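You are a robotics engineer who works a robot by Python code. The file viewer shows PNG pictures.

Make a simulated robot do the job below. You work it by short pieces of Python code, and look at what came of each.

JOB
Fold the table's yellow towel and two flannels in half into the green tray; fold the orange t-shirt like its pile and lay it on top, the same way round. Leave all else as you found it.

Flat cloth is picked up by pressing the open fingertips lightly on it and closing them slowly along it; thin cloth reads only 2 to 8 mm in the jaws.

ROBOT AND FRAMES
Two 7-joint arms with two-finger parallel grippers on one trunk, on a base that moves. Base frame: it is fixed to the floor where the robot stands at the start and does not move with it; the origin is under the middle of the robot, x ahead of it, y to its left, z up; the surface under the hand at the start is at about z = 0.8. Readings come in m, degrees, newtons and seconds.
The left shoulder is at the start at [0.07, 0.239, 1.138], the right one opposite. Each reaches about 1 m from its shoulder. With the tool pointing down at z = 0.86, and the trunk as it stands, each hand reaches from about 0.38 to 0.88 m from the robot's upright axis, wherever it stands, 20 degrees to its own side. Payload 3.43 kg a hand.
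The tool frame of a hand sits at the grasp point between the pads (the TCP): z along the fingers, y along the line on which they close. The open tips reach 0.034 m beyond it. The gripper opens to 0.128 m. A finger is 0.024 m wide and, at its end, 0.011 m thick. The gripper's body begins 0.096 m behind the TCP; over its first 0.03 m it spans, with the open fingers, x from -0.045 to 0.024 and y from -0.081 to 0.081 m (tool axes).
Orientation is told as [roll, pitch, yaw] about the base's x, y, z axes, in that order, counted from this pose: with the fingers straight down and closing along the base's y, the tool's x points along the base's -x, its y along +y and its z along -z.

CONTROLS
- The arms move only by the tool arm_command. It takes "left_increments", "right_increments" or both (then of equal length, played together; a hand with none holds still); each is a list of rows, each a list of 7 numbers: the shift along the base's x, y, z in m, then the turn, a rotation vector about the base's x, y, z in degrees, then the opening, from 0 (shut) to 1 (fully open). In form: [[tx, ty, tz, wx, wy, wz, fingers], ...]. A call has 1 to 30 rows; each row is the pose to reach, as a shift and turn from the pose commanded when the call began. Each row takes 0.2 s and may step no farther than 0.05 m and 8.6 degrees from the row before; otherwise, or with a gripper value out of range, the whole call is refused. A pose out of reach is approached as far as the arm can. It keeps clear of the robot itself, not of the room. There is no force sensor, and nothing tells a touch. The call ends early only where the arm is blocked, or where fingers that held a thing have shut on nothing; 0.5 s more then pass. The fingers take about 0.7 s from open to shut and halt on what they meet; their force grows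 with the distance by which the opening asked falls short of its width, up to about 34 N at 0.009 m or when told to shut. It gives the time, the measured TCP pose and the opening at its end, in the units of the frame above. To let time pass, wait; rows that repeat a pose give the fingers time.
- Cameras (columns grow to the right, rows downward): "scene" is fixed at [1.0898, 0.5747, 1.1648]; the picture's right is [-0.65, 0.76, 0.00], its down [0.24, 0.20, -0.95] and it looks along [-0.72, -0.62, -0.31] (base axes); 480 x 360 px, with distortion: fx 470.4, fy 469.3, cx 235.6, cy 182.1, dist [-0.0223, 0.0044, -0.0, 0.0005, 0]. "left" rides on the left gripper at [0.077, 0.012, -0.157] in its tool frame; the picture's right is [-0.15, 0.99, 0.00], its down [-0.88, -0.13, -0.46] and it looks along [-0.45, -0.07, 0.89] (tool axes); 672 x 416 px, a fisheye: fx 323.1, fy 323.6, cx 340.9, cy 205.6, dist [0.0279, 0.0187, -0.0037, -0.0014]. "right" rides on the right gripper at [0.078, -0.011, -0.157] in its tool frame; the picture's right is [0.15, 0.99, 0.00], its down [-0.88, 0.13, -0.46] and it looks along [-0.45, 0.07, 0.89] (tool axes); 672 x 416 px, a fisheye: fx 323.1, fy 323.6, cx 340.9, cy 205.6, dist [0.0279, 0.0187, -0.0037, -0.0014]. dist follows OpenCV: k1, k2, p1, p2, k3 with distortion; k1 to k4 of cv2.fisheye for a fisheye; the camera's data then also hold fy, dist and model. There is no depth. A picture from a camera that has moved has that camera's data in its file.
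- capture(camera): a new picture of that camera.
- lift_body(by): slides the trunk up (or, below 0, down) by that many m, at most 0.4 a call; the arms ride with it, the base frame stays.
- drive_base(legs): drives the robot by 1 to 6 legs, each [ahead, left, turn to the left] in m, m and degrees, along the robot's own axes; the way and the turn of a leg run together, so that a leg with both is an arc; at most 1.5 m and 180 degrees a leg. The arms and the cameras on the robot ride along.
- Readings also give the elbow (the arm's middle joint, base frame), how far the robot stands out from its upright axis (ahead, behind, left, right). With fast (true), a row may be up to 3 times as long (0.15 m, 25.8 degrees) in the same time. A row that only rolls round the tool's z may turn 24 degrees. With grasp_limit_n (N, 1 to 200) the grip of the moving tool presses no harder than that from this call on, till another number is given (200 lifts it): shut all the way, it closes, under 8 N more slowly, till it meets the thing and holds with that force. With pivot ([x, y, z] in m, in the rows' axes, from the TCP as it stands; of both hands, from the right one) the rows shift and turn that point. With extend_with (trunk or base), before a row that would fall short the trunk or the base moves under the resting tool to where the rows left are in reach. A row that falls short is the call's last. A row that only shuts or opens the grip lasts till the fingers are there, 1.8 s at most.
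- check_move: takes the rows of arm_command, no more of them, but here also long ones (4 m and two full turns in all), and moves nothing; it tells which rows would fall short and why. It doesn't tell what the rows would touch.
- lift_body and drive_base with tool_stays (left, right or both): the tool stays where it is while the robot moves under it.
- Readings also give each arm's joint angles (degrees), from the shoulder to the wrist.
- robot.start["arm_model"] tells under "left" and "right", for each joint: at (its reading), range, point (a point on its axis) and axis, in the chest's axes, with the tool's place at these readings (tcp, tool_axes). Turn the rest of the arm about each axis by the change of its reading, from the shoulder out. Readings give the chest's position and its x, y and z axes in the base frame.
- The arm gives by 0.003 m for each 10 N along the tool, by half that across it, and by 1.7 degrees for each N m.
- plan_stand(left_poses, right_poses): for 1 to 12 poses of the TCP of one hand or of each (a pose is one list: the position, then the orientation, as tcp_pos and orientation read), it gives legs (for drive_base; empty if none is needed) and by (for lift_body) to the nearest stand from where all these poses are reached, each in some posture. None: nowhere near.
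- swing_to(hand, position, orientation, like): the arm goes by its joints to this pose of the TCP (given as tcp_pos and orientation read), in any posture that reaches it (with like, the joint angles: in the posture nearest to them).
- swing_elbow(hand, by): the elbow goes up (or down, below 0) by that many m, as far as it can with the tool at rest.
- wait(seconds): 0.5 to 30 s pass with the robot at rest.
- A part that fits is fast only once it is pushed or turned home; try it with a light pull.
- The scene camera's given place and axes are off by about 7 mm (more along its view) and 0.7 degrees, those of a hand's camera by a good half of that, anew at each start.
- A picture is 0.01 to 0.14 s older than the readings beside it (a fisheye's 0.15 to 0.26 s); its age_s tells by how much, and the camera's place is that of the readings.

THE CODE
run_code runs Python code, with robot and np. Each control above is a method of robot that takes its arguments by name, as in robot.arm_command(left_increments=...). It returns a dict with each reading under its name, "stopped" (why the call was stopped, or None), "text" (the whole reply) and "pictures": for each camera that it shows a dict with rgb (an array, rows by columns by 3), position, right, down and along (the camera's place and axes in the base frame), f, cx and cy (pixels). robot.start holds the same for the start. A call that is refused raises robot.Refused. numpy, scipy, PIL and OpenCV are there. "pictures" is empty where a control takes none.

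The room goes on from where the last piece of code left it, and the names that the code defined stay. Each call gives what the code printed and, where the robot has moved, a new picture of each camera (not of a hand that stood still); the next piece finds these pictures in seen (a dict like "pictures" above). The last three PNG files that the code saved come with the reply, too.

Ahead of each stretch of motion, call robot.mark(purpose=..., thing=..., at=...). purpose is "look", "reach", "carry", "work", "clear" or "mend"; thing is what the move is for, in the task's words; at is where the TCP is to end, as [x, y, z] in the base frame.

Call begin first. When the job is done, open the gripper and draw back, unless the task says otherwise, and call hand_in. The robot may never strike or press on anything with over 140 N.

Request:
begin()

```text
The code runs in /workdir/runs/start0.
time_s: 0.0
left_tcp_pos: [0.577, 0.3456, 0.9984]
left_orientation: [0.0, 0.0, 0.0]
left_finger_gap: 0.128
left_joint angles: [101.1, 56.1, -89.9, 105.0, 98.3, -97.2, 49.4]
left_elbow: [0.331, 0.577, 1.189]
right_tcp_pos: [0.4861, -0.1914, 1.0223]
right_orientation: [-0.1, 0.1, -0.1]
right_finger_gap: 0.128
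right_joint angles: [103.2, 44.1, -85.7, 122.6, -74.8, 96.2, -100.2]
right_elbow: [0.391, -0.514, 1.216]
trunk travel left (down, up): [-0.618, 0.322]
robot x, y, heading: [0.0017, 0.0009, -0.0]
stands out: [0.63, 0.3, 0.65, 0.58]
chest position: [0.0045, 0.0005, 1.1379]
chest axes: [[1.0, 0.0, -0.0039], [0.0, 1.0, -0.0005], [0.0039, 0.0005, 1.0]]
at 0 s; pictures: scene, right, left
```

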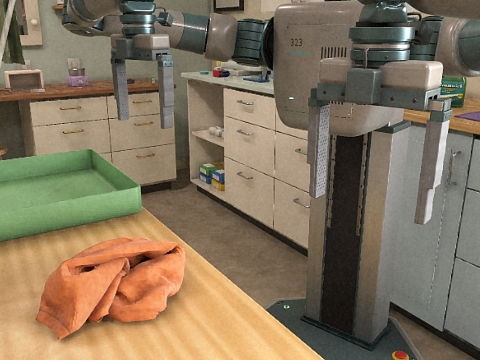

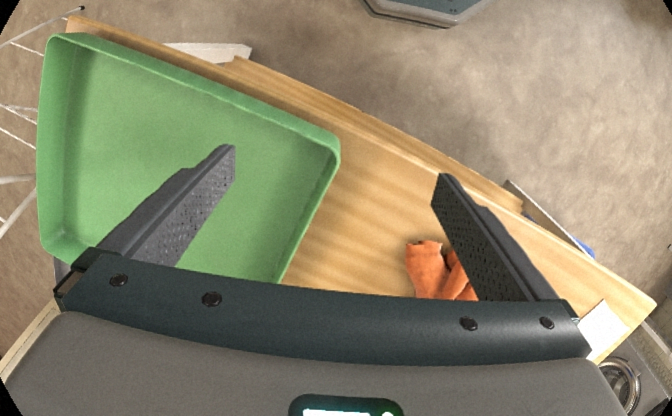

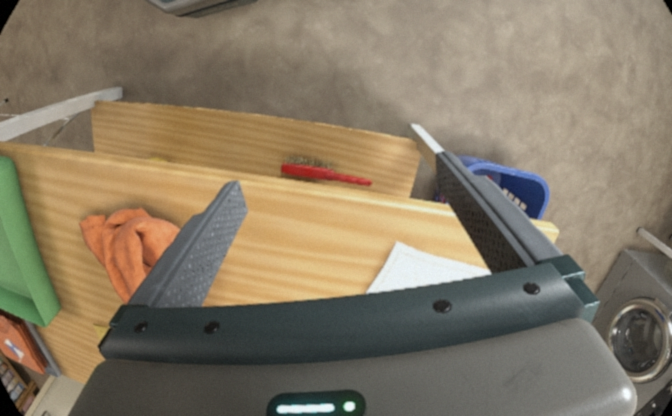

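```python
from PIL import Image
import cv2, os
print(robot.start.keys())
for k,v in robot.start['pictures'].items():
    print(k,{a:(b if a!='rgb' else b.shape) for a,b in v.items()})
    Image.fromarray(v['rgb']).resize((v['rgb'].shape[1]*2,v['rgb'].shape[0]*2),Image.LANCZOS).save(f'{k}.png')
print(robot.start['arm_model'])
print(os.getcwd(), os.listdir('.'))
```

```text
dict_keys(['stopped', 'text', 'time_s', 'left_tcp_pos', 'left_orientation', 'left_finger_gap', 'left_joint angles', 'left_elbow', 'right_tcp_pos', 'right_orientation', 'right_finger_gap', 'right_joint angles', 'right_elbow', 'trunk travel left (down, up)', 'robot x, y, heading', 'stands out', 'chest position', 'chest axes', 'pictures', 'arm_model'])
scene {'position': array([1.0898, 0.5747, 1.1648]), 'right': array([-0.652 ,  0.7582,  0.    ]), 'down': array([ 0.2381,  0.2047, -0.9494]), 'along': array([-0.7199, -0.619 , -0.314 ]), 'f': 470.4, 'cx': 235.6, 'cy': 182.1, 'fy': 469.3, 'dist': array([-0.0223,  0.0044, -0.    ,  0.0005,  0.    ]), 'model': 'radial', 'age_s': 0.046, 'rgb': (360, 480, 3)}
right {'position': array([ 0.4089, -0.202 ,  1.1792]), 'right': array([-1.437e-01,  9.896e-01, -9.000e-04]), 'down': array([0.8818, 0.1284, 0.4539]), 'along': array([ 0.4493,  0.0644, -0.8911]), 'f': 323.1, 'cx': 340.9, 'cy': 205.6, 'fy': 323.6, 'dist': array([ 0.0279,  0.0187, -0.0037, -0.0014]), 'model': 'fisheye', 'age_s': 0.22, 'rgb': (416, 672, 3)}
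left {'position': array([0.4992, 0.3576, 1.1554]), 'right': array([ 1.470e-01,  9.891e-01, -6.000e-04]), 'down': array([ 0.8808, -0.1306,  0.455 ]), 'along': array([ 0.45  , -0.0673, -0.8904]), 'f': 323.1, 'cx': 340.9, 'cy': 205.6, 'fy': 323.6, 'dist': array([ 0.0279,  0.0187, -0.0037, -0.0014]), 'model': 'fisheye', 'age_s': 0.191, 'rgb': (416, 672, 3)}
{'left': {'at': [101.06, 56.14, -89.88, 104.96, 98.27, -97.24, 49.35], 'range': [[-66.0, 170.0], [-23.0, 147.0], [-147.0, 147.0], [2.0, 144.0], [-164.0, 164.0], [-115.0, 115.0], [-172.0, 172.0]], 'point': [[0.0655, 0.1628, 0.0007], [0.0655, 0.2389, 0.0007], [0.1358, 0.3456, 0.0148], [0.3262, 0.5764, 0.053], [0.4198, 0.5169, 0.0718], [0.5675, 0.3446, 0.1017], [0.5679, 0.3446, 0.0467]], 'axis': [[0.0, -1.0, -0.0005], [-0.1956, -0.0004, 0.9807], [-0.5464, -0.8303, -0.1094], [0.1973, -0.0007, -0.9803], [-0.6453, 0.7527, -0.1304], [-0.7587, -0.6514, -0.0055], [-0.007, -0.0003, 1.0]], 'slides': [False, False, False, False, False, False, False], 'tcp': [0.5692, 0.3446, -0.1343], 'tool_axes': [[-1.0, 0.0, -0.007], [0.0, 1.0, 0.0003], [0.007, 0.0003, -1.0]]}, 'right': {'at': [103.18, 44.12, -85.66, 122.63, -74.8, 96.18, -100.19], 'range': [[-66.0, 170.0], [-23.0, 147.0], [-147.0, 147.0], [2.0, 144.0], [-164.0, 164.0], [-115.0, 115.0], [-172.0, 172.0]], 'point': [[0.0655, -0.1638, 0.0005], [0.0655, -0.24, 0.0005], [0.1553, -0.3294, 0.0219], [0.3862, -0.5149, 0.0793], [0.436, -0.4161, 0.0997], [0.4767, -0.1922, 0.1244], [0.477, -0.1922, 0.0694]], 'axis': [[0.0, -1.0, -0.0005], [0.2318, 0.0004, -0.9728], [0.6983, -0.6963, 0.1661], [-0.2823, -0.0547, 0.9578], [0.1774, 0.9782, 0.1082], [-0.9838, 0.1791, -0.006], [0.006, -0.0006, -1.0]], 'slides': [False, False, False, False, False, False, False], 'tcp': [0.4781, -0.1923, -0.1116], 'tool_axes':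 [[-1.0, 0.0022, -0.006], [0.0022, 1.0, -0.0006], [0.006, -0.0006, -1.0]]}}
/workdir/runs/start0 ['now.json', '.link', '.new', '.mark', 'scene.png', '.shown', 'printed.txt', 'left.png', 'pics', 'right.png']
at 0 s; pictures: scene.png, right.png, left.png
```

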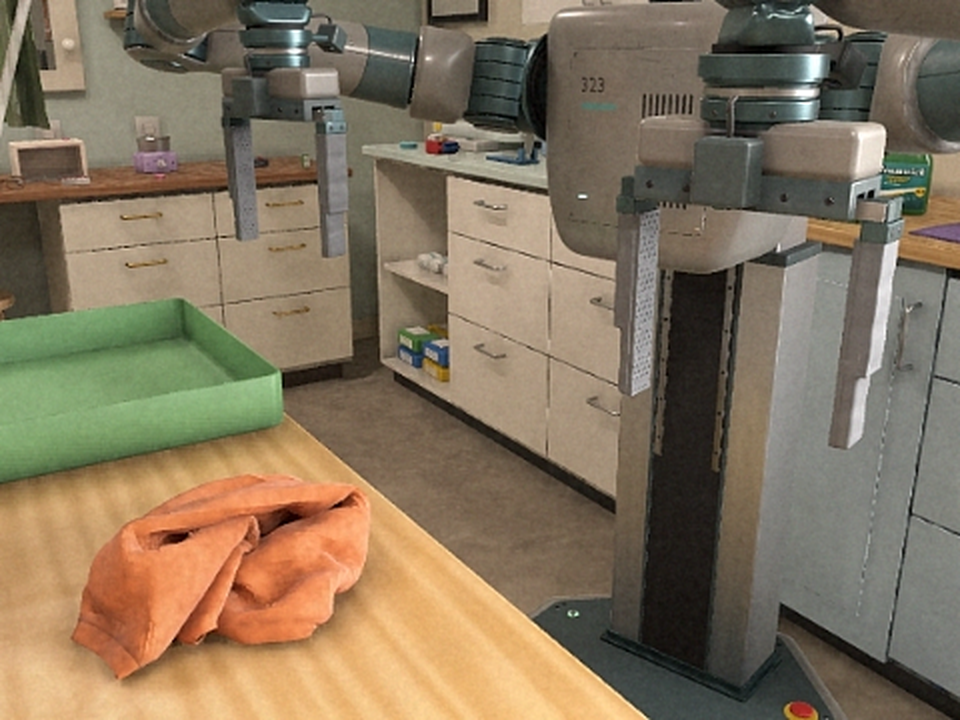

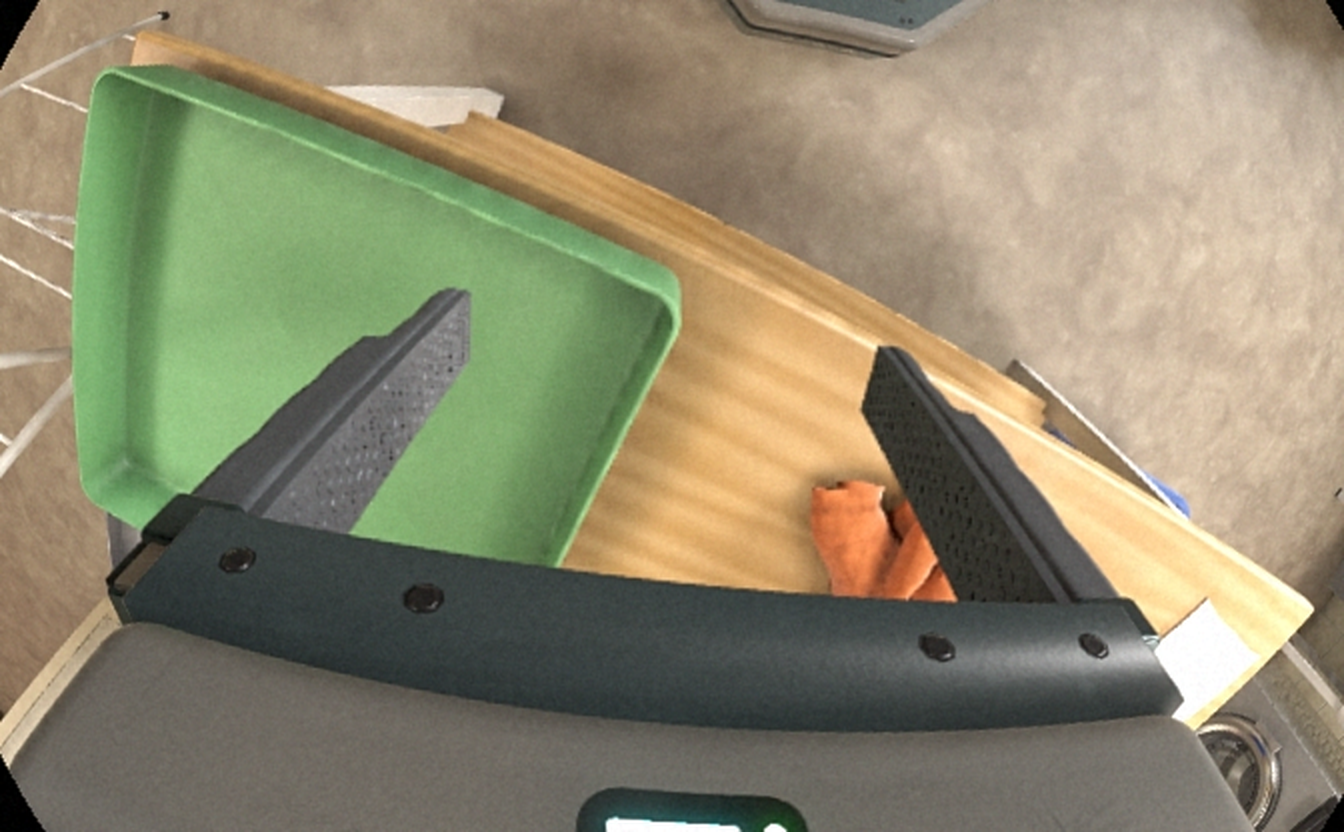

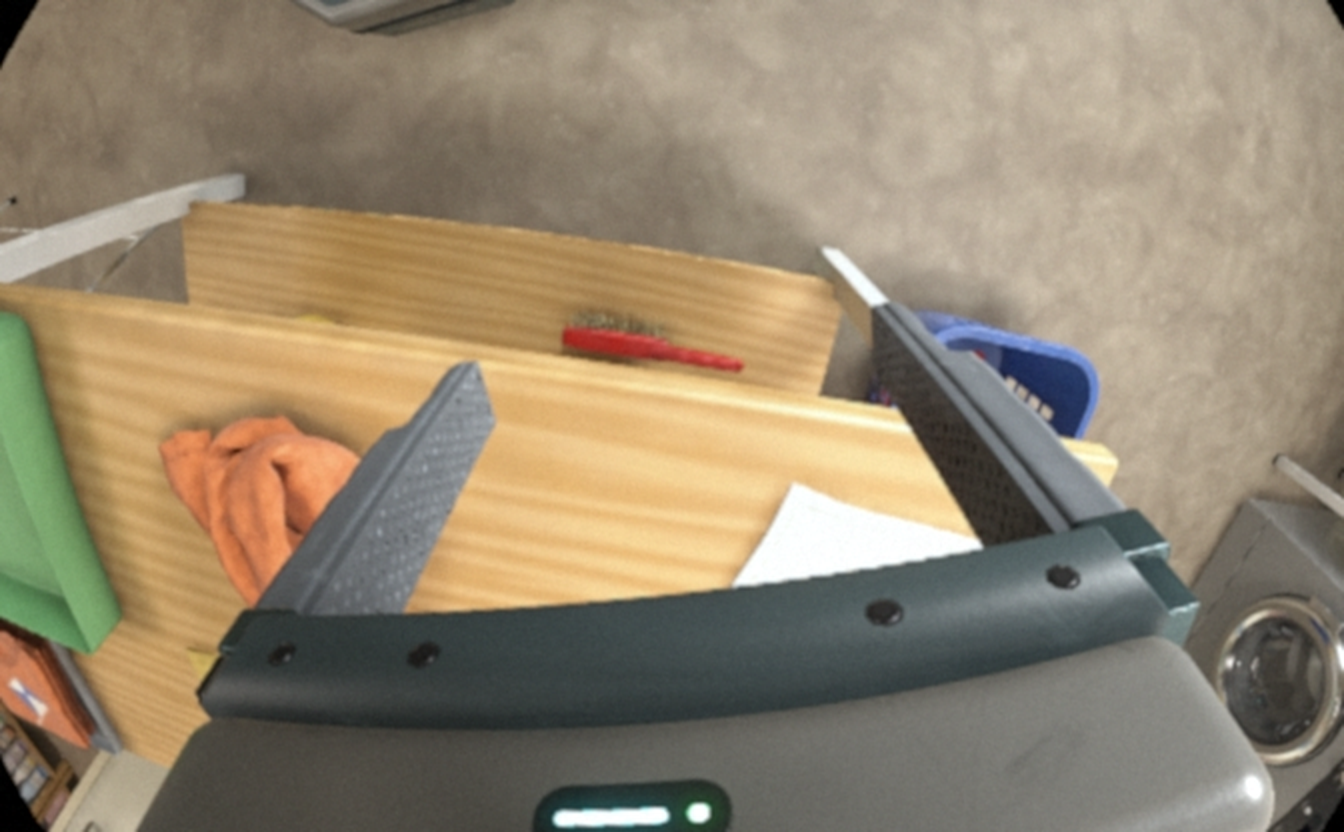

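```python
from scipy.spatial.transform import Rotation as Rot, Slerp
from PIL import ImageDraw
def proj(c,P):
    P=np.asarray(P,float); d=P-c['position']
    x=d@c['right']; y=d@c['down']; z=d@c['along']
    if c['model']=='fisheye':
        r=np.hypot(x,y)+1e-12; th=np.arctan2(r,z); k=c['dist']
        td=th*(1+k[0]*th**2+k[1]*th**4+k[2]*th**6+k[3]*th**8)
        u=c['f']*td*x/r+c['cx']; v=c['fy']*td*y/r+c['cy']
        bad=th>1.35
    else:
        zz=np.where(z>1e-3,z,1e-3); a=x/zz;b=y/zz; r2=a*a+b*b; k=c['dist']
        s=1+k[0]*r2+k[1]*r2**2+k[4]*r2**3
        u=c['f']*(a*s+2*k[2]*a*b+k[3]*(r2+2*a*a))+c['cx']; v=c['fy']*(b*s+k[2]*(r2+2*b*b)+2*k[3]*a*b)+c['cy']
        bad=(z<1e-3)|(r2>1.5)
    u=np.where(bad,-1e4,u); v=np.where(bad,-1e4,v)
    return np.stack([u,v],-1)
def ray(c,u,v):
    K=np.array([[c['f'],0,c['cx']],[0,c['fy'],c['cy']],[0,0,1]])
    if c['model']=='fisheye':
        a=(u-c['cx'])/c['f'];b=(v-c['cy'])/c['fy'];td=np.hypot(a,b)+1e-12;th=td;k=c['dist']
        for _ in range(20):
            f=th*(1+k[0]*th**2+k[1]*th**4+k[2]*th**6+k[3]*th**8)-td
            th-=f/(1+3*k[0]*th**2+5*k[1]*th**4+7*k[2]*th**6+9*k[3]*th**8)
        d=np.sin(th)*(a/td*c['right']+b/td*c['down'])+np.cos(th)*c['along']
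    else:
        p=cv2.undistortPoints(np.array([[[u,v]]],float),K,np.array(c['dist']))[0,0]
        d=p[0]*c['right']+p[1]*c['down']+c['along']
    return d/np.linalg.norm(d)
def hit(c,u,v,z=0.8):
    d=ray(c,u,v); return c['position']+d*(z-c['position'][2])/d[2]
def tri(*obs):
    A=np.zeros((3,3));b=np.zeros(3)
    for c,u,v in obs:
        d=ray(c,u,v);M=np.eye(3)-np.outer(d,d);A+=M;b+=M@c['position']
    p=np.linalg.solve(A,b)
    return p,[float(np.linalg.norm(np.cross(p-c['position'],ray(c,u,v)))) for c,u,v in obs]
def top(c,xr=(0.3,1.4),yr=(-0.8,1.0),z=0.8,s=700,grid=0.1,name=None):
    # up = +x, left = +y
    H=int((xr[1]-xr[0])*s);W=int((yr[1]-yr[0])*s)
    X=xr[1]-(np.arange(H)+.5)/s;Y=yr[1]-(np.arange(W)+.5)/s
    P=np.stack(list(np.meshgrid(X,Y,indexing='ij'))+[np.full((H,W),z)],-1)
    uv=proj(c,P).astype(np.float32)
    im=cv2.remap(c['rgb'],uv[...,0],uv[...,1],cv2.INTER_CUBIC)
    I=Image.fromarray(im)
    if grid:
        d=ImageDraw.Draw(I,'RGBA')
        for x in np.arange(np.ceil(xr[0]/grid-1e-6)*grid,xr[1]+1e-6,grid):
            r=(xr[1]-x)*s; d.line([0,r,W,r],fill=(0,0,255,60)); d.text((2,r-11),f'{x:.2f}',fill=(255,0,255,255))
        for y in np.arange(np.ceil(yr[0]/grid-1e-6)*grid,yr[1]+1e-6,grid):
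            q=(yr[1]-y)*s; d.line([q,0,q,H],fill=(0,0,255,60)); d.text((q+2,2),f'{y:.2f}',fill=(255,0,255,255))
    if name: I.save(name)
    return I
def big(c,name,k=2,box=None):
    I=Image.fromarray(c['rgb'])
    if box: I=I.crop(box)
    I.resize((int(I.width*k),int(I.height*k)),Image.LANCZOS).save(name)
S0=robot.start['pictures']
for k in S0: top(S0[k],name=f't_{k}.png')
print(tri((S0['scene'],140,187),(S0['right'],338,146)))
print(tri((S0['scene'],92,149),(S0['right'],50,36)))
```

```text
(array([ 0.50815252, -0.19147342,  0.84270694]), [0.0005463565078948012, 0.0005463565078946853])
(array([ 0.39194107, -0.56012927,  0.84606147]), [0.006781047293637829, 0.00678104729363787])
at 0 s; pictures: t_scene.png, t_right.png, t_left.png
```

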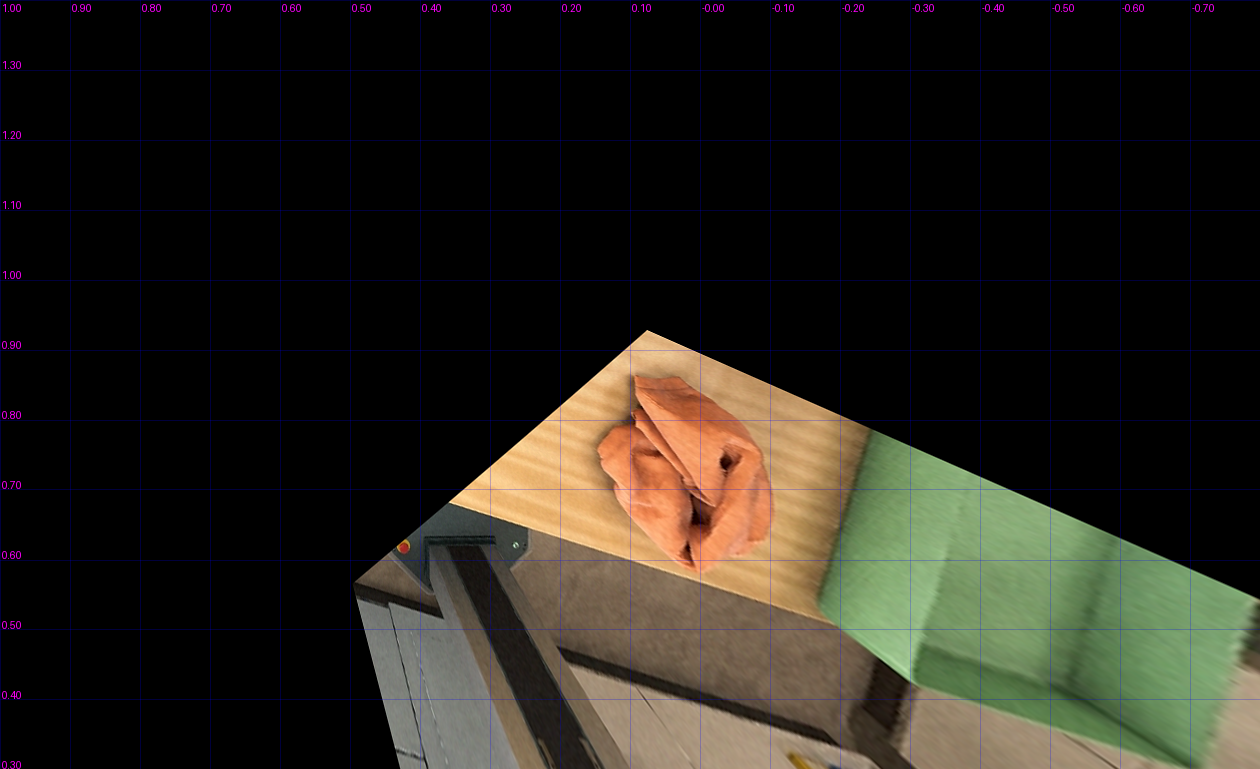

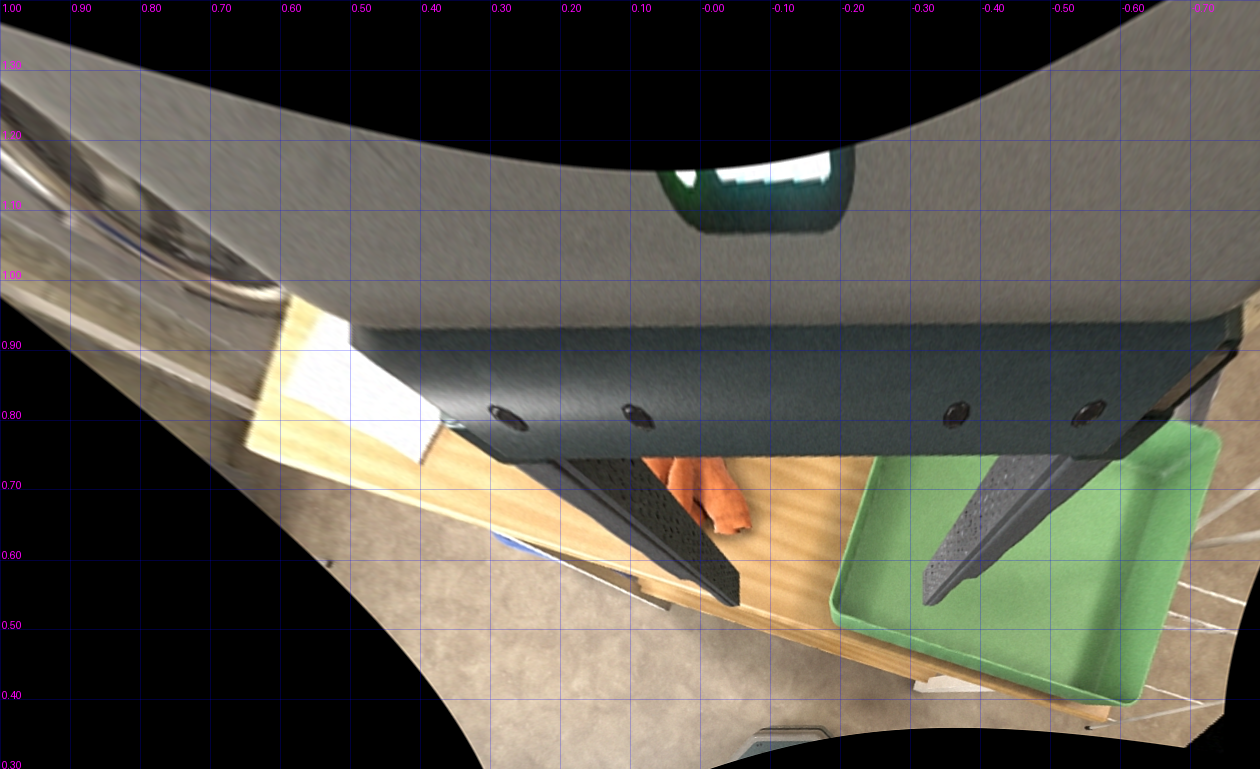

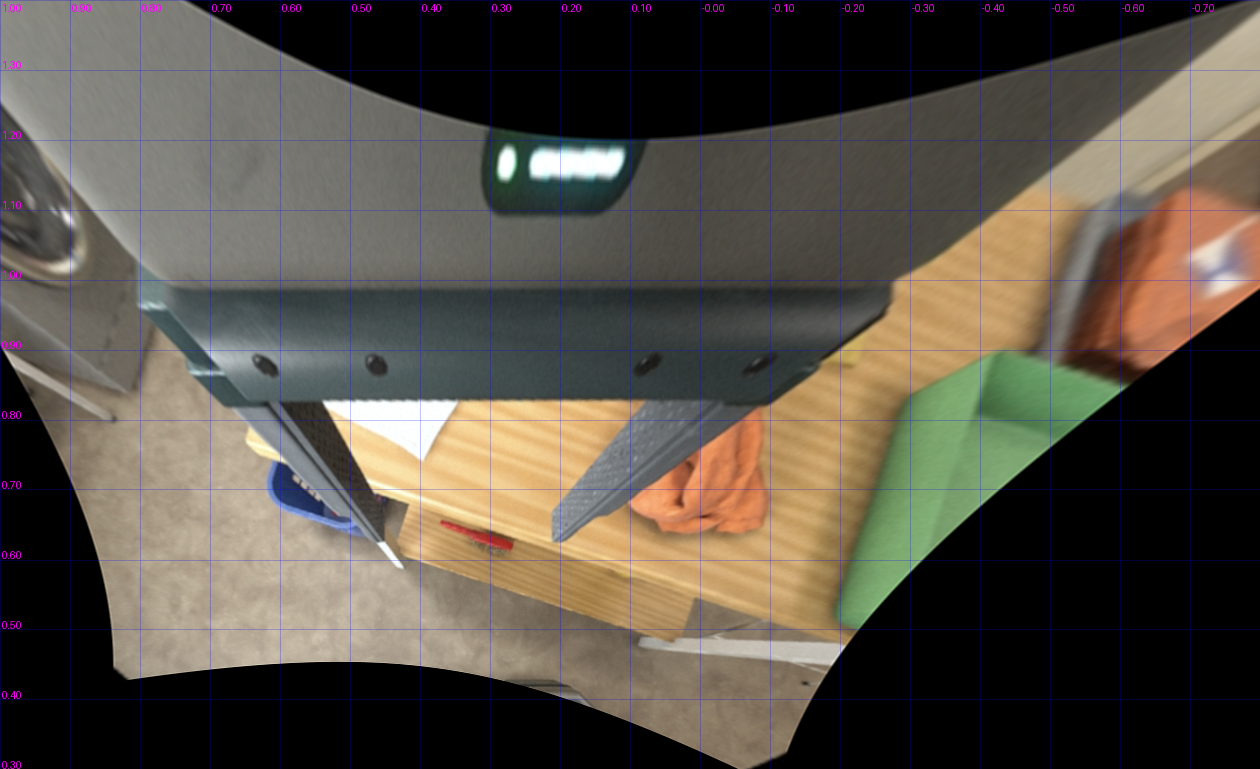

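```python
R0=np.diag([-1.,1,-1])
def RR(rpy): return Rot.from_euler('xyz',rpy,degrees=True)
CMD={}
LAST=robot.start
def sync(r,hands=('left','right')):
    for h in hands:
        g=CMD[h][2] if h in CMD else 1.0
        CMD[h]=[np.array(r[h+'_tcp_pos'],float),RR(r[h+'_orientation']),g]
sync(robot.start)
def show(r):
    print('t',r['time_s'],'stopped',r['stopped'])
    for h in('left','right'):
        print(h,r[h+'_tcp_pos'],r[h+'_orientation'],'gap',r[h+'_finger_gap'],'j',r[h+'_joint angles'],'elb',r[h+'_elbow'])
def seg(a,b,n):
    sl=Slerp([0,1],Rot.concatenate([a[1],b[1]]))
    return [[a[0]+(b[0]-a[0])*t,sl(t),a[2]+(b[2]-a[2])*t] for t in np.arange(1,n+1)/n]
def nsteps(a,b,v=0.04,w=7.5):
    return max(1,int(np.ceil(max(np.linalg.norm(b[0]-a[0])/v,np.degrees((b[1]*a[1].inv()).magnitude())/w)-1e-6)))
def torows(h,poses):
    p0,r0,_=CMD[h]
    return [[*map(float,p-p0),*map(float,(r*r0.inv()).as_rotvec(degrees=True)),float(np.clip(g,0,1))] for p,r,g in poses]
def play(L=None,R=None,check=False,**kw):
    global LAST
    n=max(len(L or []),len(R or []))
    if L: L=L+[L[-1]]*(n-len(L))
    if R: R=R+[R[-1]]*(n-len(R))
    if check:
        idx=np.unique(np.linspace(0,n-1,min(n,30)).round().astype(int))
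        a={}
        if L:a['left_increments']=torows('left',[L[i] for i in idx])
        if R:a['right_increments']=torows('right',[R[i] for i in idx])
        r=robot.check_move(**a); print(r['text']); return r
    for i in range(0,n,30):
        a={}
        if L:a['left_increments']=torows('left',L[i:i+30])
        if R:a['right_increments']=torows('right',R[i:i+30])
        r=robot.arm_command(**a,**kw); LAST=r
        j=min(i+30,n)-1
        if L:CMD['left']=list(L[j])
        if R:CMD['right']=list(R[j])
        if r['stopped']:
            print('STOPPED',r['text']); sync(r); break
    return r
def P(p,rpy,g): return [np.array(p,float),rpy if isinstance(rpy,Rot) else RR(rpy),g]
def path(Lw=None,Rw=None,v=0.04,w=7.5):
    # waypoint lists (equal length if both); v may be list per waypoint
    L=[];R=[];a=CMD['left'];b=CMD['right'];m=len(Lw or Rw)
    for i in range(m):
        vi=v[i] if isinstance(v,(list,tuple)) else v
        n=max(nsteps(a,Lw[i],vi,w) if Lw else 1,nsteps(b,Rw[i],vi,w) if Rw else 1)
        if Lw:L+=seg(a,Lw[i],n);a=Lw[i]
        if Rw:R+=seg(b,Rw[i],n);b=Rw[i]
    return (L or None),(R or None)
L,R=path([P([0.68,0.22,1.28],[0,-16,-12],1)],[P([0.55,-0.25,1.28],[0,-16,-20],1)])
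play(L,R,check=True)
```

```text
every row is in reach
at 0 s; pictures: scene
```

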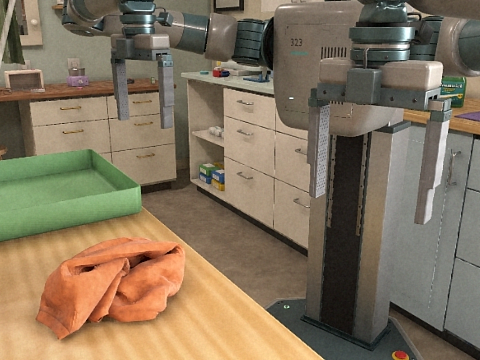

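```python
robot.mark(purpose='look',thing='towel, flannels, t-shirt and its pile',at=[0.68,0.22,1.28])
r=play(L,R);show(r)
V1={k:robot.capture(camera=k)['pictures'][k] for k in('left','right')}
top(V1['left'],xr=(0.3,1.6),z=0.79,name='a.png');top(V1['right'],xr=(0.3,1.6),z=0.79,name='b.png')
```

```text
t 3.2 stopped None
left [0.6788, 0.2193, 1.2809] [0.1, -15.9, -12.0] gap 0.128 j [122.2, 31.1, -85.3, 73.1, 102.3, -104.2, 33.1] elb [0.393, 0.433, 1.345]
right [0.5481, -0.2508, 1.2803] [0.1, -15.8, -19.9] gap 0.128 j [137.8, 40.5, -98.5, 98.2, -66.6, 103.7, -103.4] elb [0.307, -0.493, 1.392]
at 3 s; pictures: scene, right, left, a.png, b.png
```

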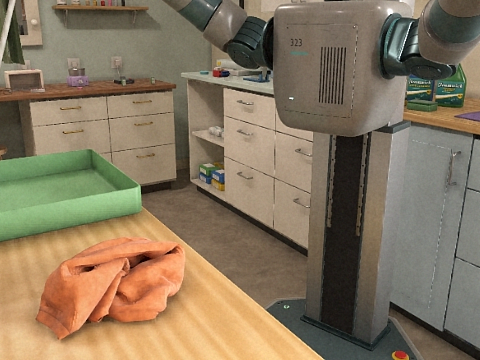

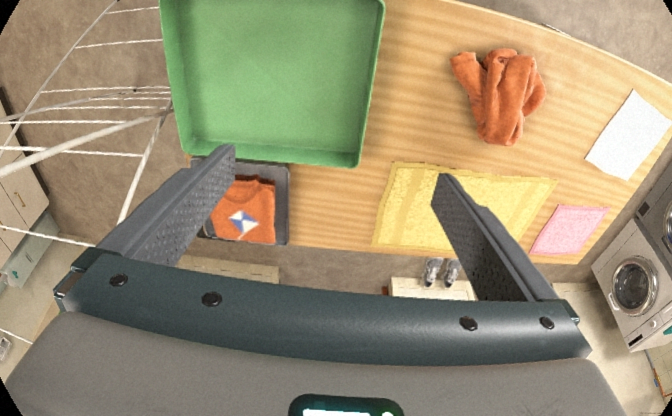

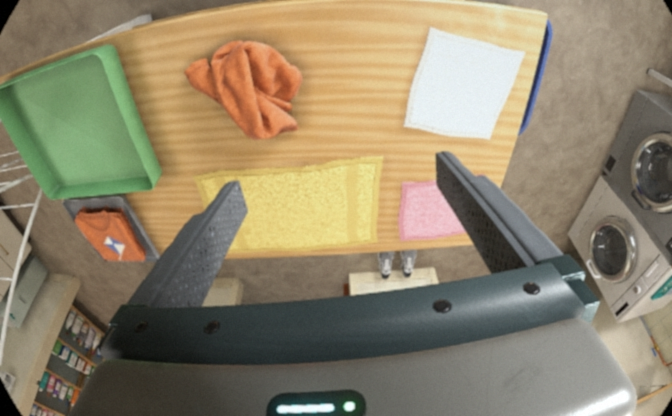

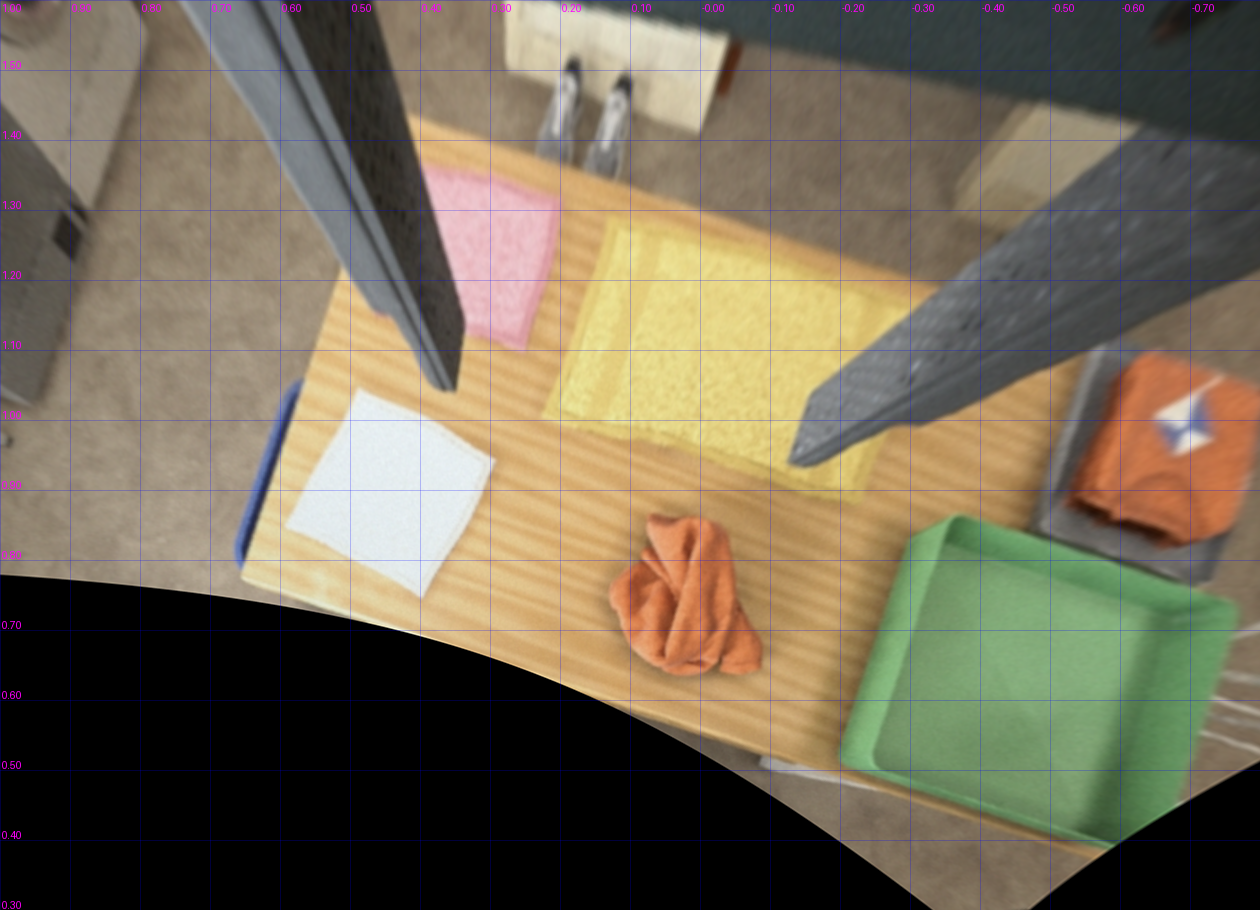

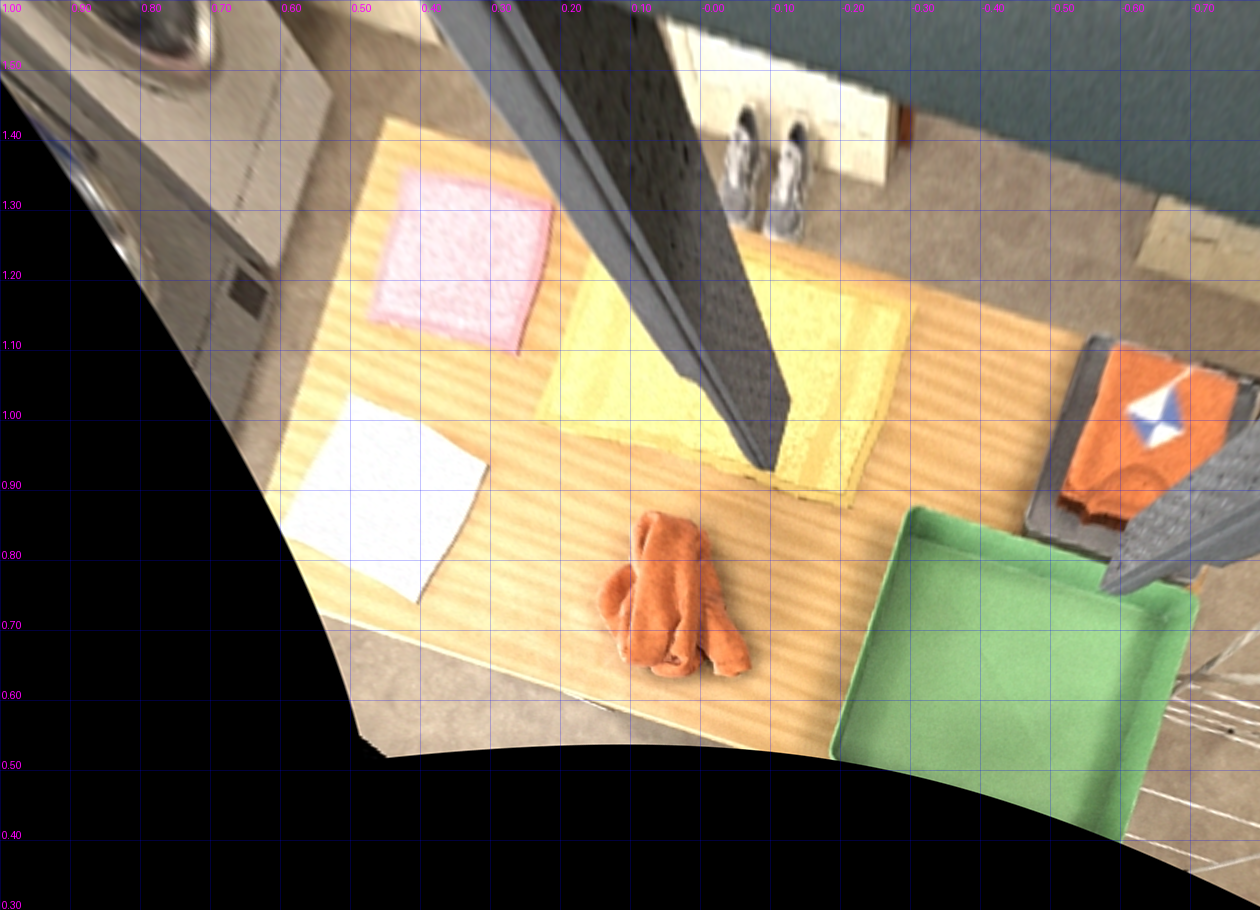

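```python
big(V1['right'],'a.png',8,(180,140,310,260))
big(V1['left'],'b.png',8,(50,180,170,275))
big(V1['right'],'c.png',7,(435,35,565,160))
```

```text
at 3 s; pictures: a.png, b.png, c.png
```

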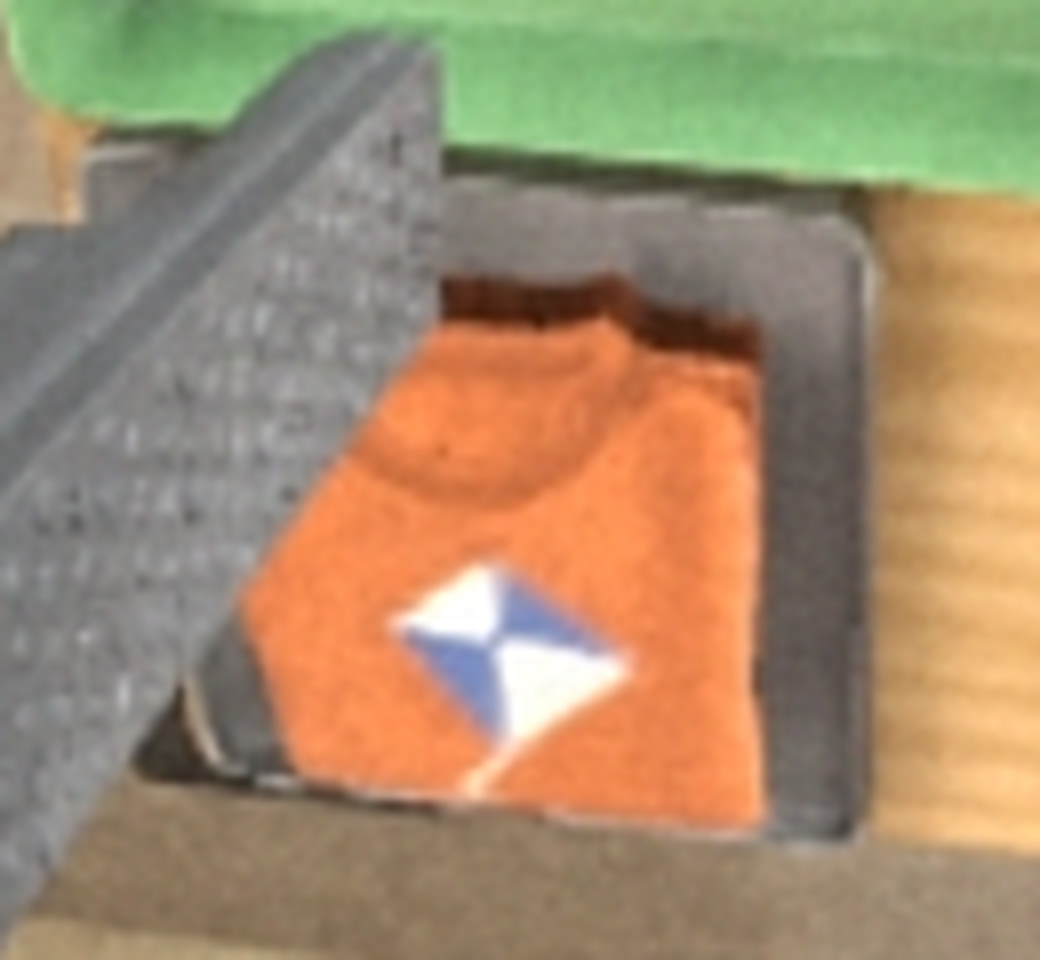

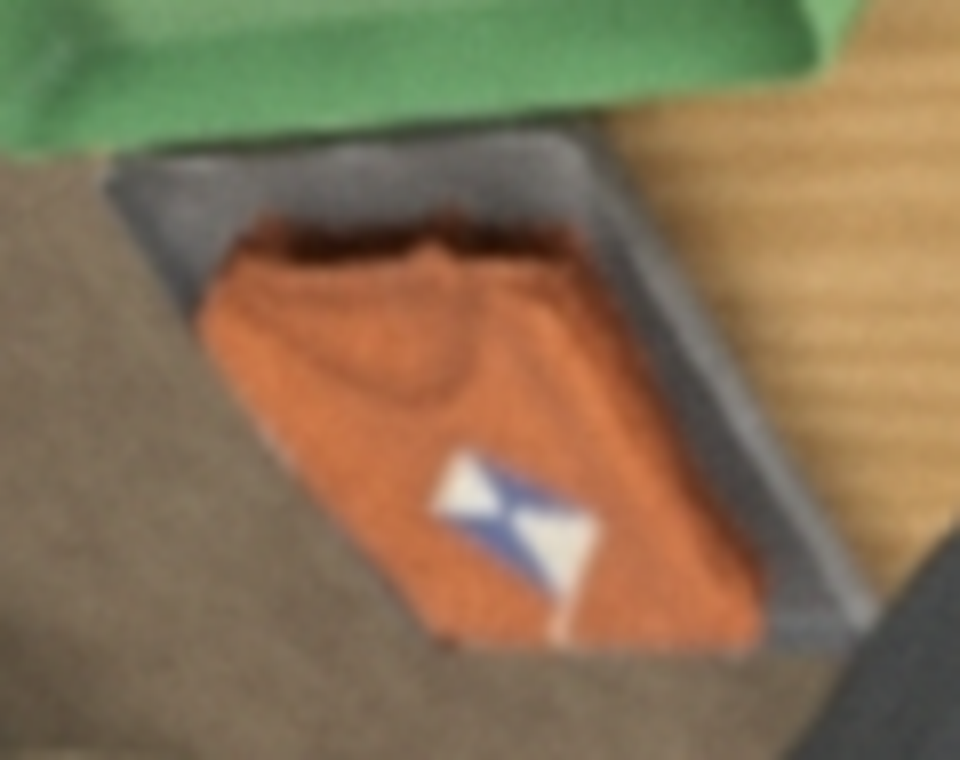

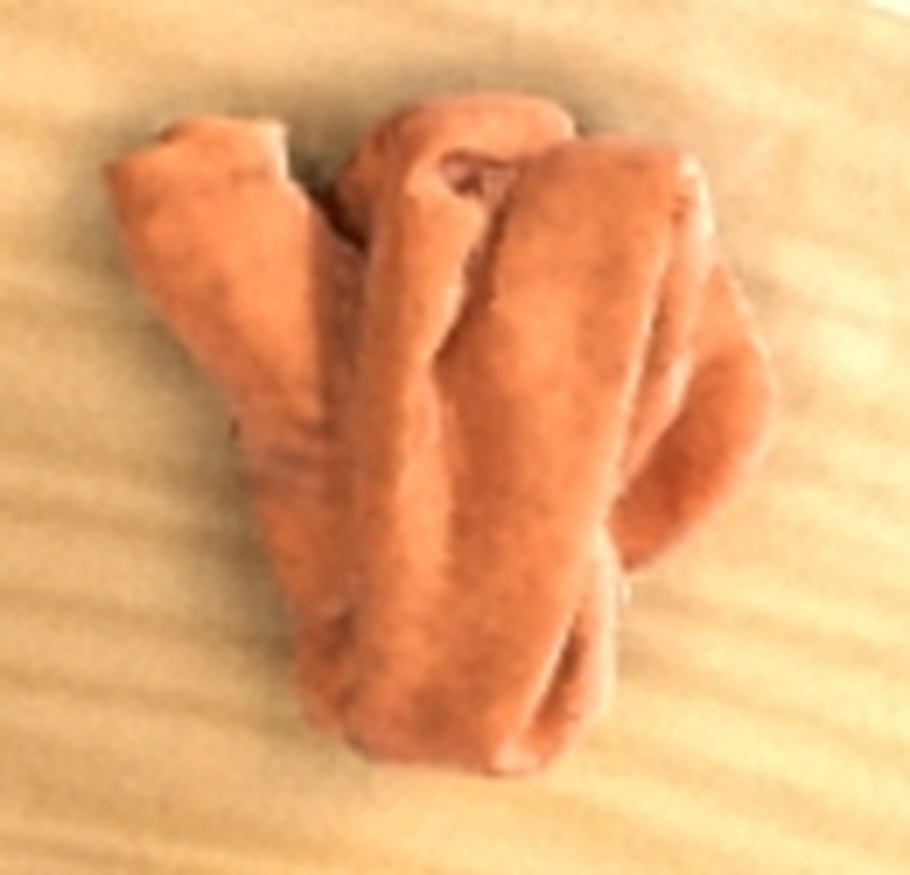

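```python
big(V1['right'],'a.png',3,(140,0,672,290))
big(V1['left'],'b.png',3,(0,0,560,290))
big(S0['left'],'c.png',8,(0,290,110,400))
```

```text
at 3 s; pictures: a.png, b.png, c.png
```

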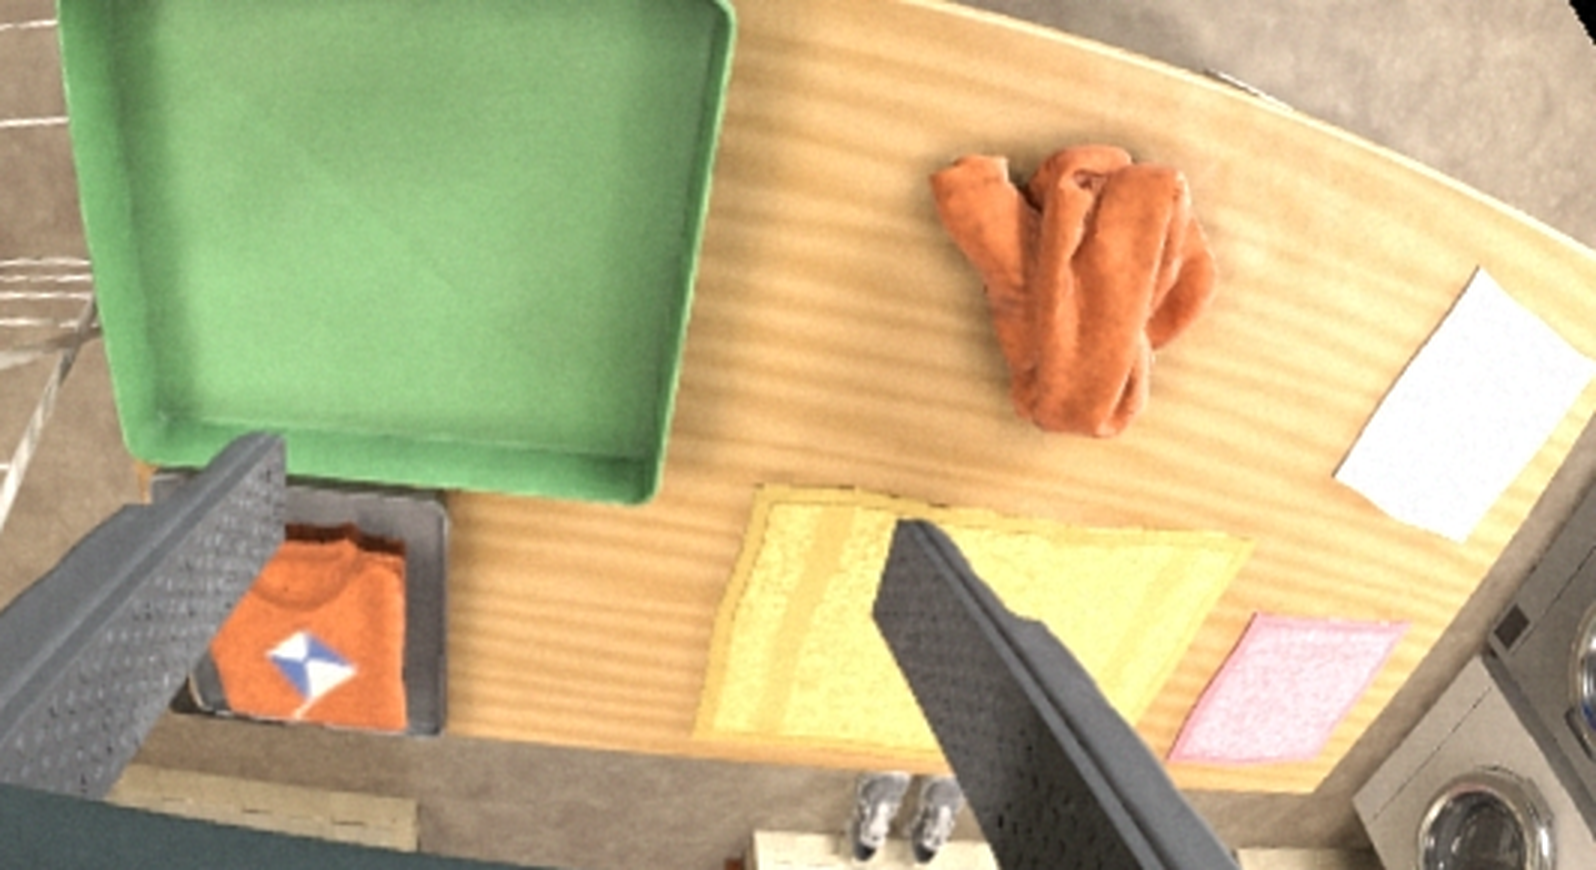

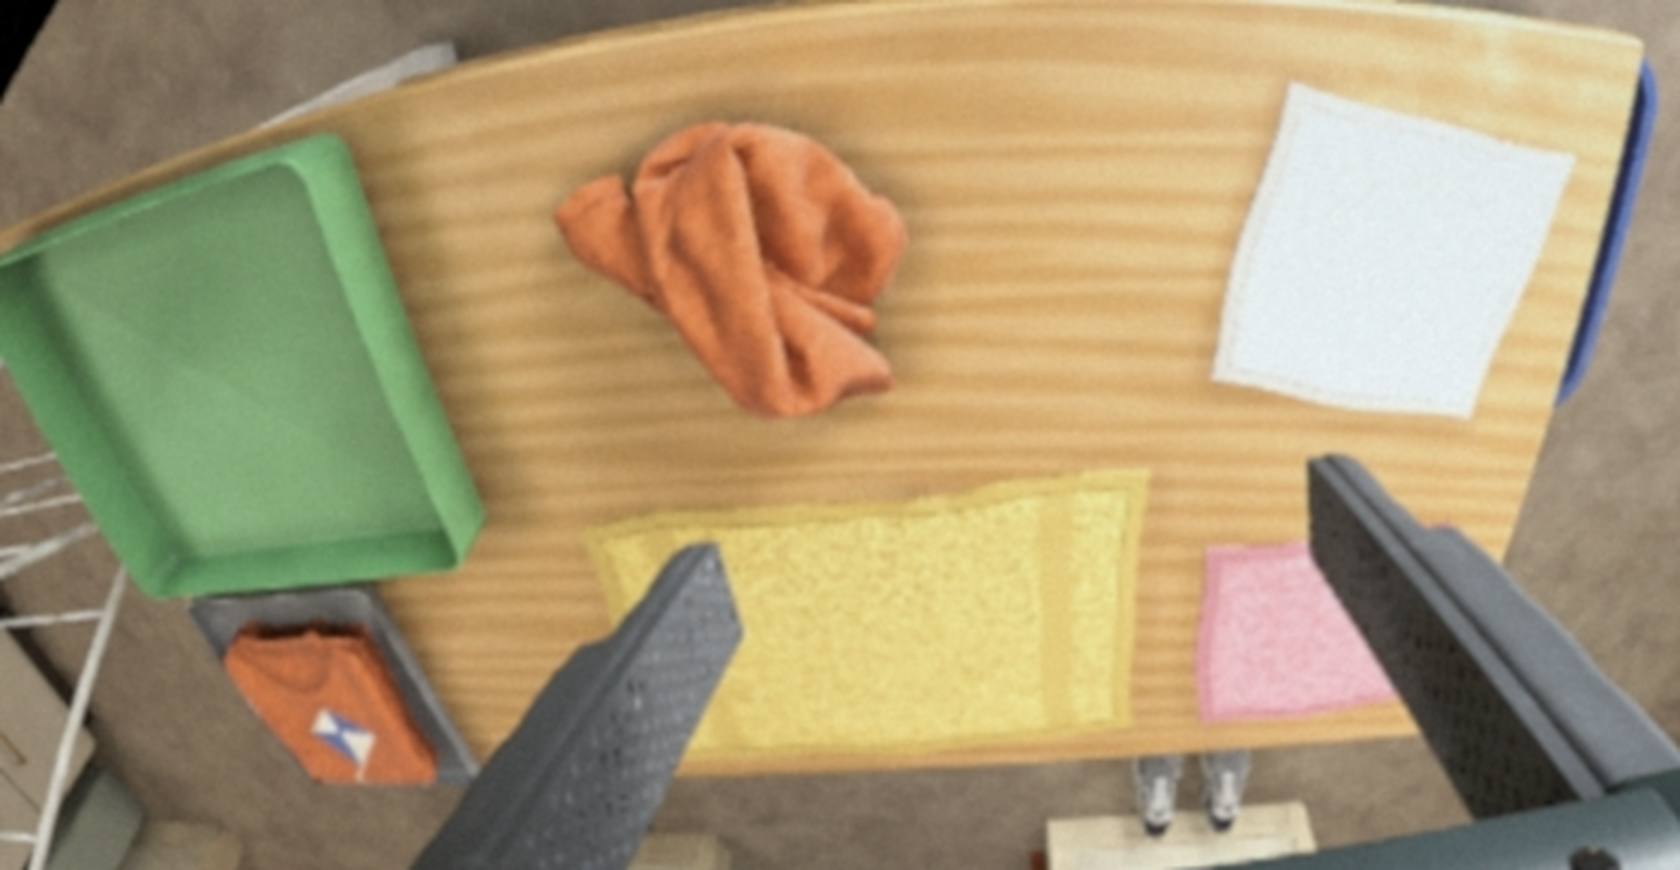

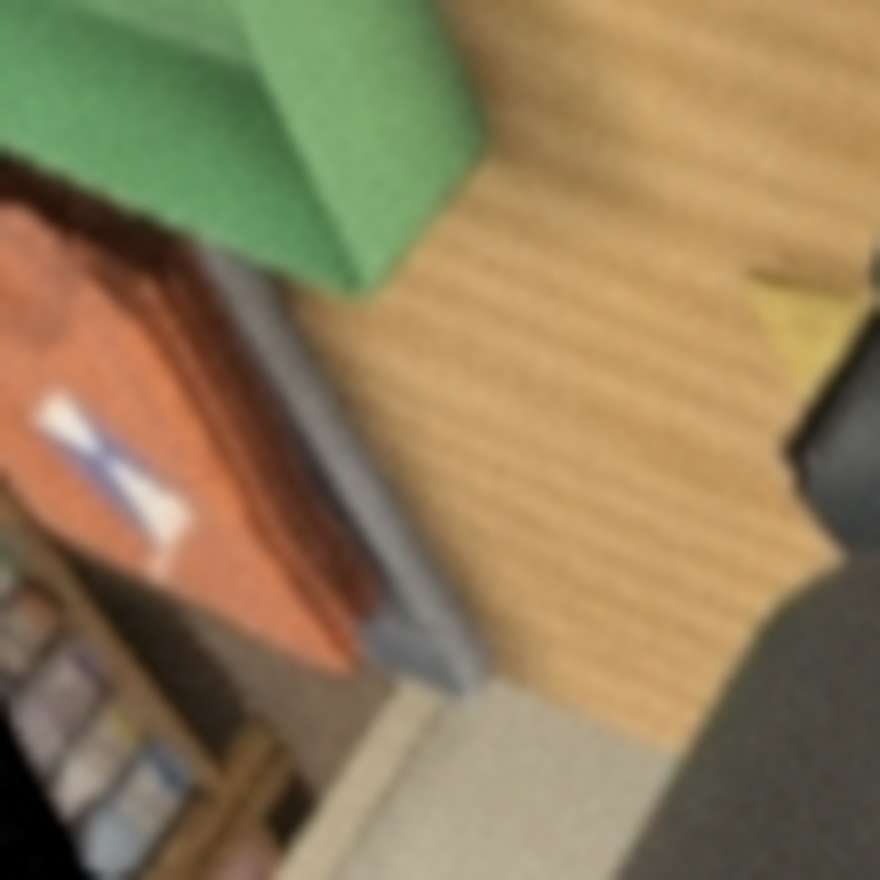

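```python
cr,cl=V1['right'],V1['left']
def rr(u,v):return (cr,140+u/3-.33,v/3-.33)
def ll(u,v):return (cl,u/3-.33,v/3-.33)
pts={'white nearR':(rr(1480,266),ll(1293,82)),'white farR':(rr(1336,478),ll(1213,379)),'white farL':(rr(1463,543),ll(1472,417)),
'yel nearL':(rr(1256,540),ll(1151,469)),'yel nearR':(rr(757,485),ll(581,528)),'pink nearR':(rr(1254,613),ll(1205,547)),'pink farR':(rr(1168,761),ll(1202,723)),
'kite c':(rr(306,661),ll(344,734)),'pile nearL':(rr(402,560),ll(365,642)),'pile farL':(rr(406,730),ll(434,780)),'tray farL':(rr(650,500),ll(457,568)),'tray farR':(rr(135,458),ll(157,595)),
'board nearL':(rr(445,503),ll(368,590)),'board farL':(rr(441,733),ll(474,780)),'sleeve':(rr(931,180),ll(555,213))}
for k,o in pts.items():
    p,e=tri(*o);print(k,p.round(3),np.round(e,4))
print(tri(ll(1293,82),(S0['left'],397,242),(S0['right'],604,300),rr(1480,266)))
print(tri(ll(1643,42),(S0['left'],558,229),(S0['right'],657,304)))
```

```text
white nearR [0.739 0.397 0.798] [0.0052 0.0052]
white farR [0.928 0.293 0.808] [0.0038 0.0038]
white farL [1.028 0.484 0.807] [0.0042 0.0042]
yel nearL [0.993 0.229 0.801] [0.0033 0.0033]
yel nearR [ 0.871 -0.217  0.8  ] [0.0027 0.0027]
pink nearR [1.083 0.25  0.802] [0.0025 0.0025]
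pink farR [1.288 0.2   0.81 ] [0.0031 0.0031]
kite c [ 0.963 -0.627  0.83 ] [0.0009 0.0009]
pile nearL [ 0.881 -0.507  0.814] [0.0017 0.0017]
pile farL [ 1.05  -0.559  0.843] [0. 0.]
tray farL [ 0.827 -0.292  0.862] [0.0032 0.0032]
tray farR [ 0.723 -0.671  0.84 ] [0.0005 0.0005]
board nearL [ 0.836 -0.455  0.809] [0.0014 0.0014]
board farL [ 1.086 -0.54   0.82 ] [0.0008 0.0008]
sleeve [ 0.642 -0.076  0.805] [0.0003 0.0003]
(array([0.73692843, 0.39539698, 0.80498515]), [0.004836491635037586, 0.0025457966960540546, 0.002127274353682013, 0.006539828076441789])
(array([0.76587263, 0.64954459, 0.79925655]), [0.004896973386703191, 0.0019359646376248315, 0.00575917367264884])
at 3 s; pictures: none, as the robot has not moved
```

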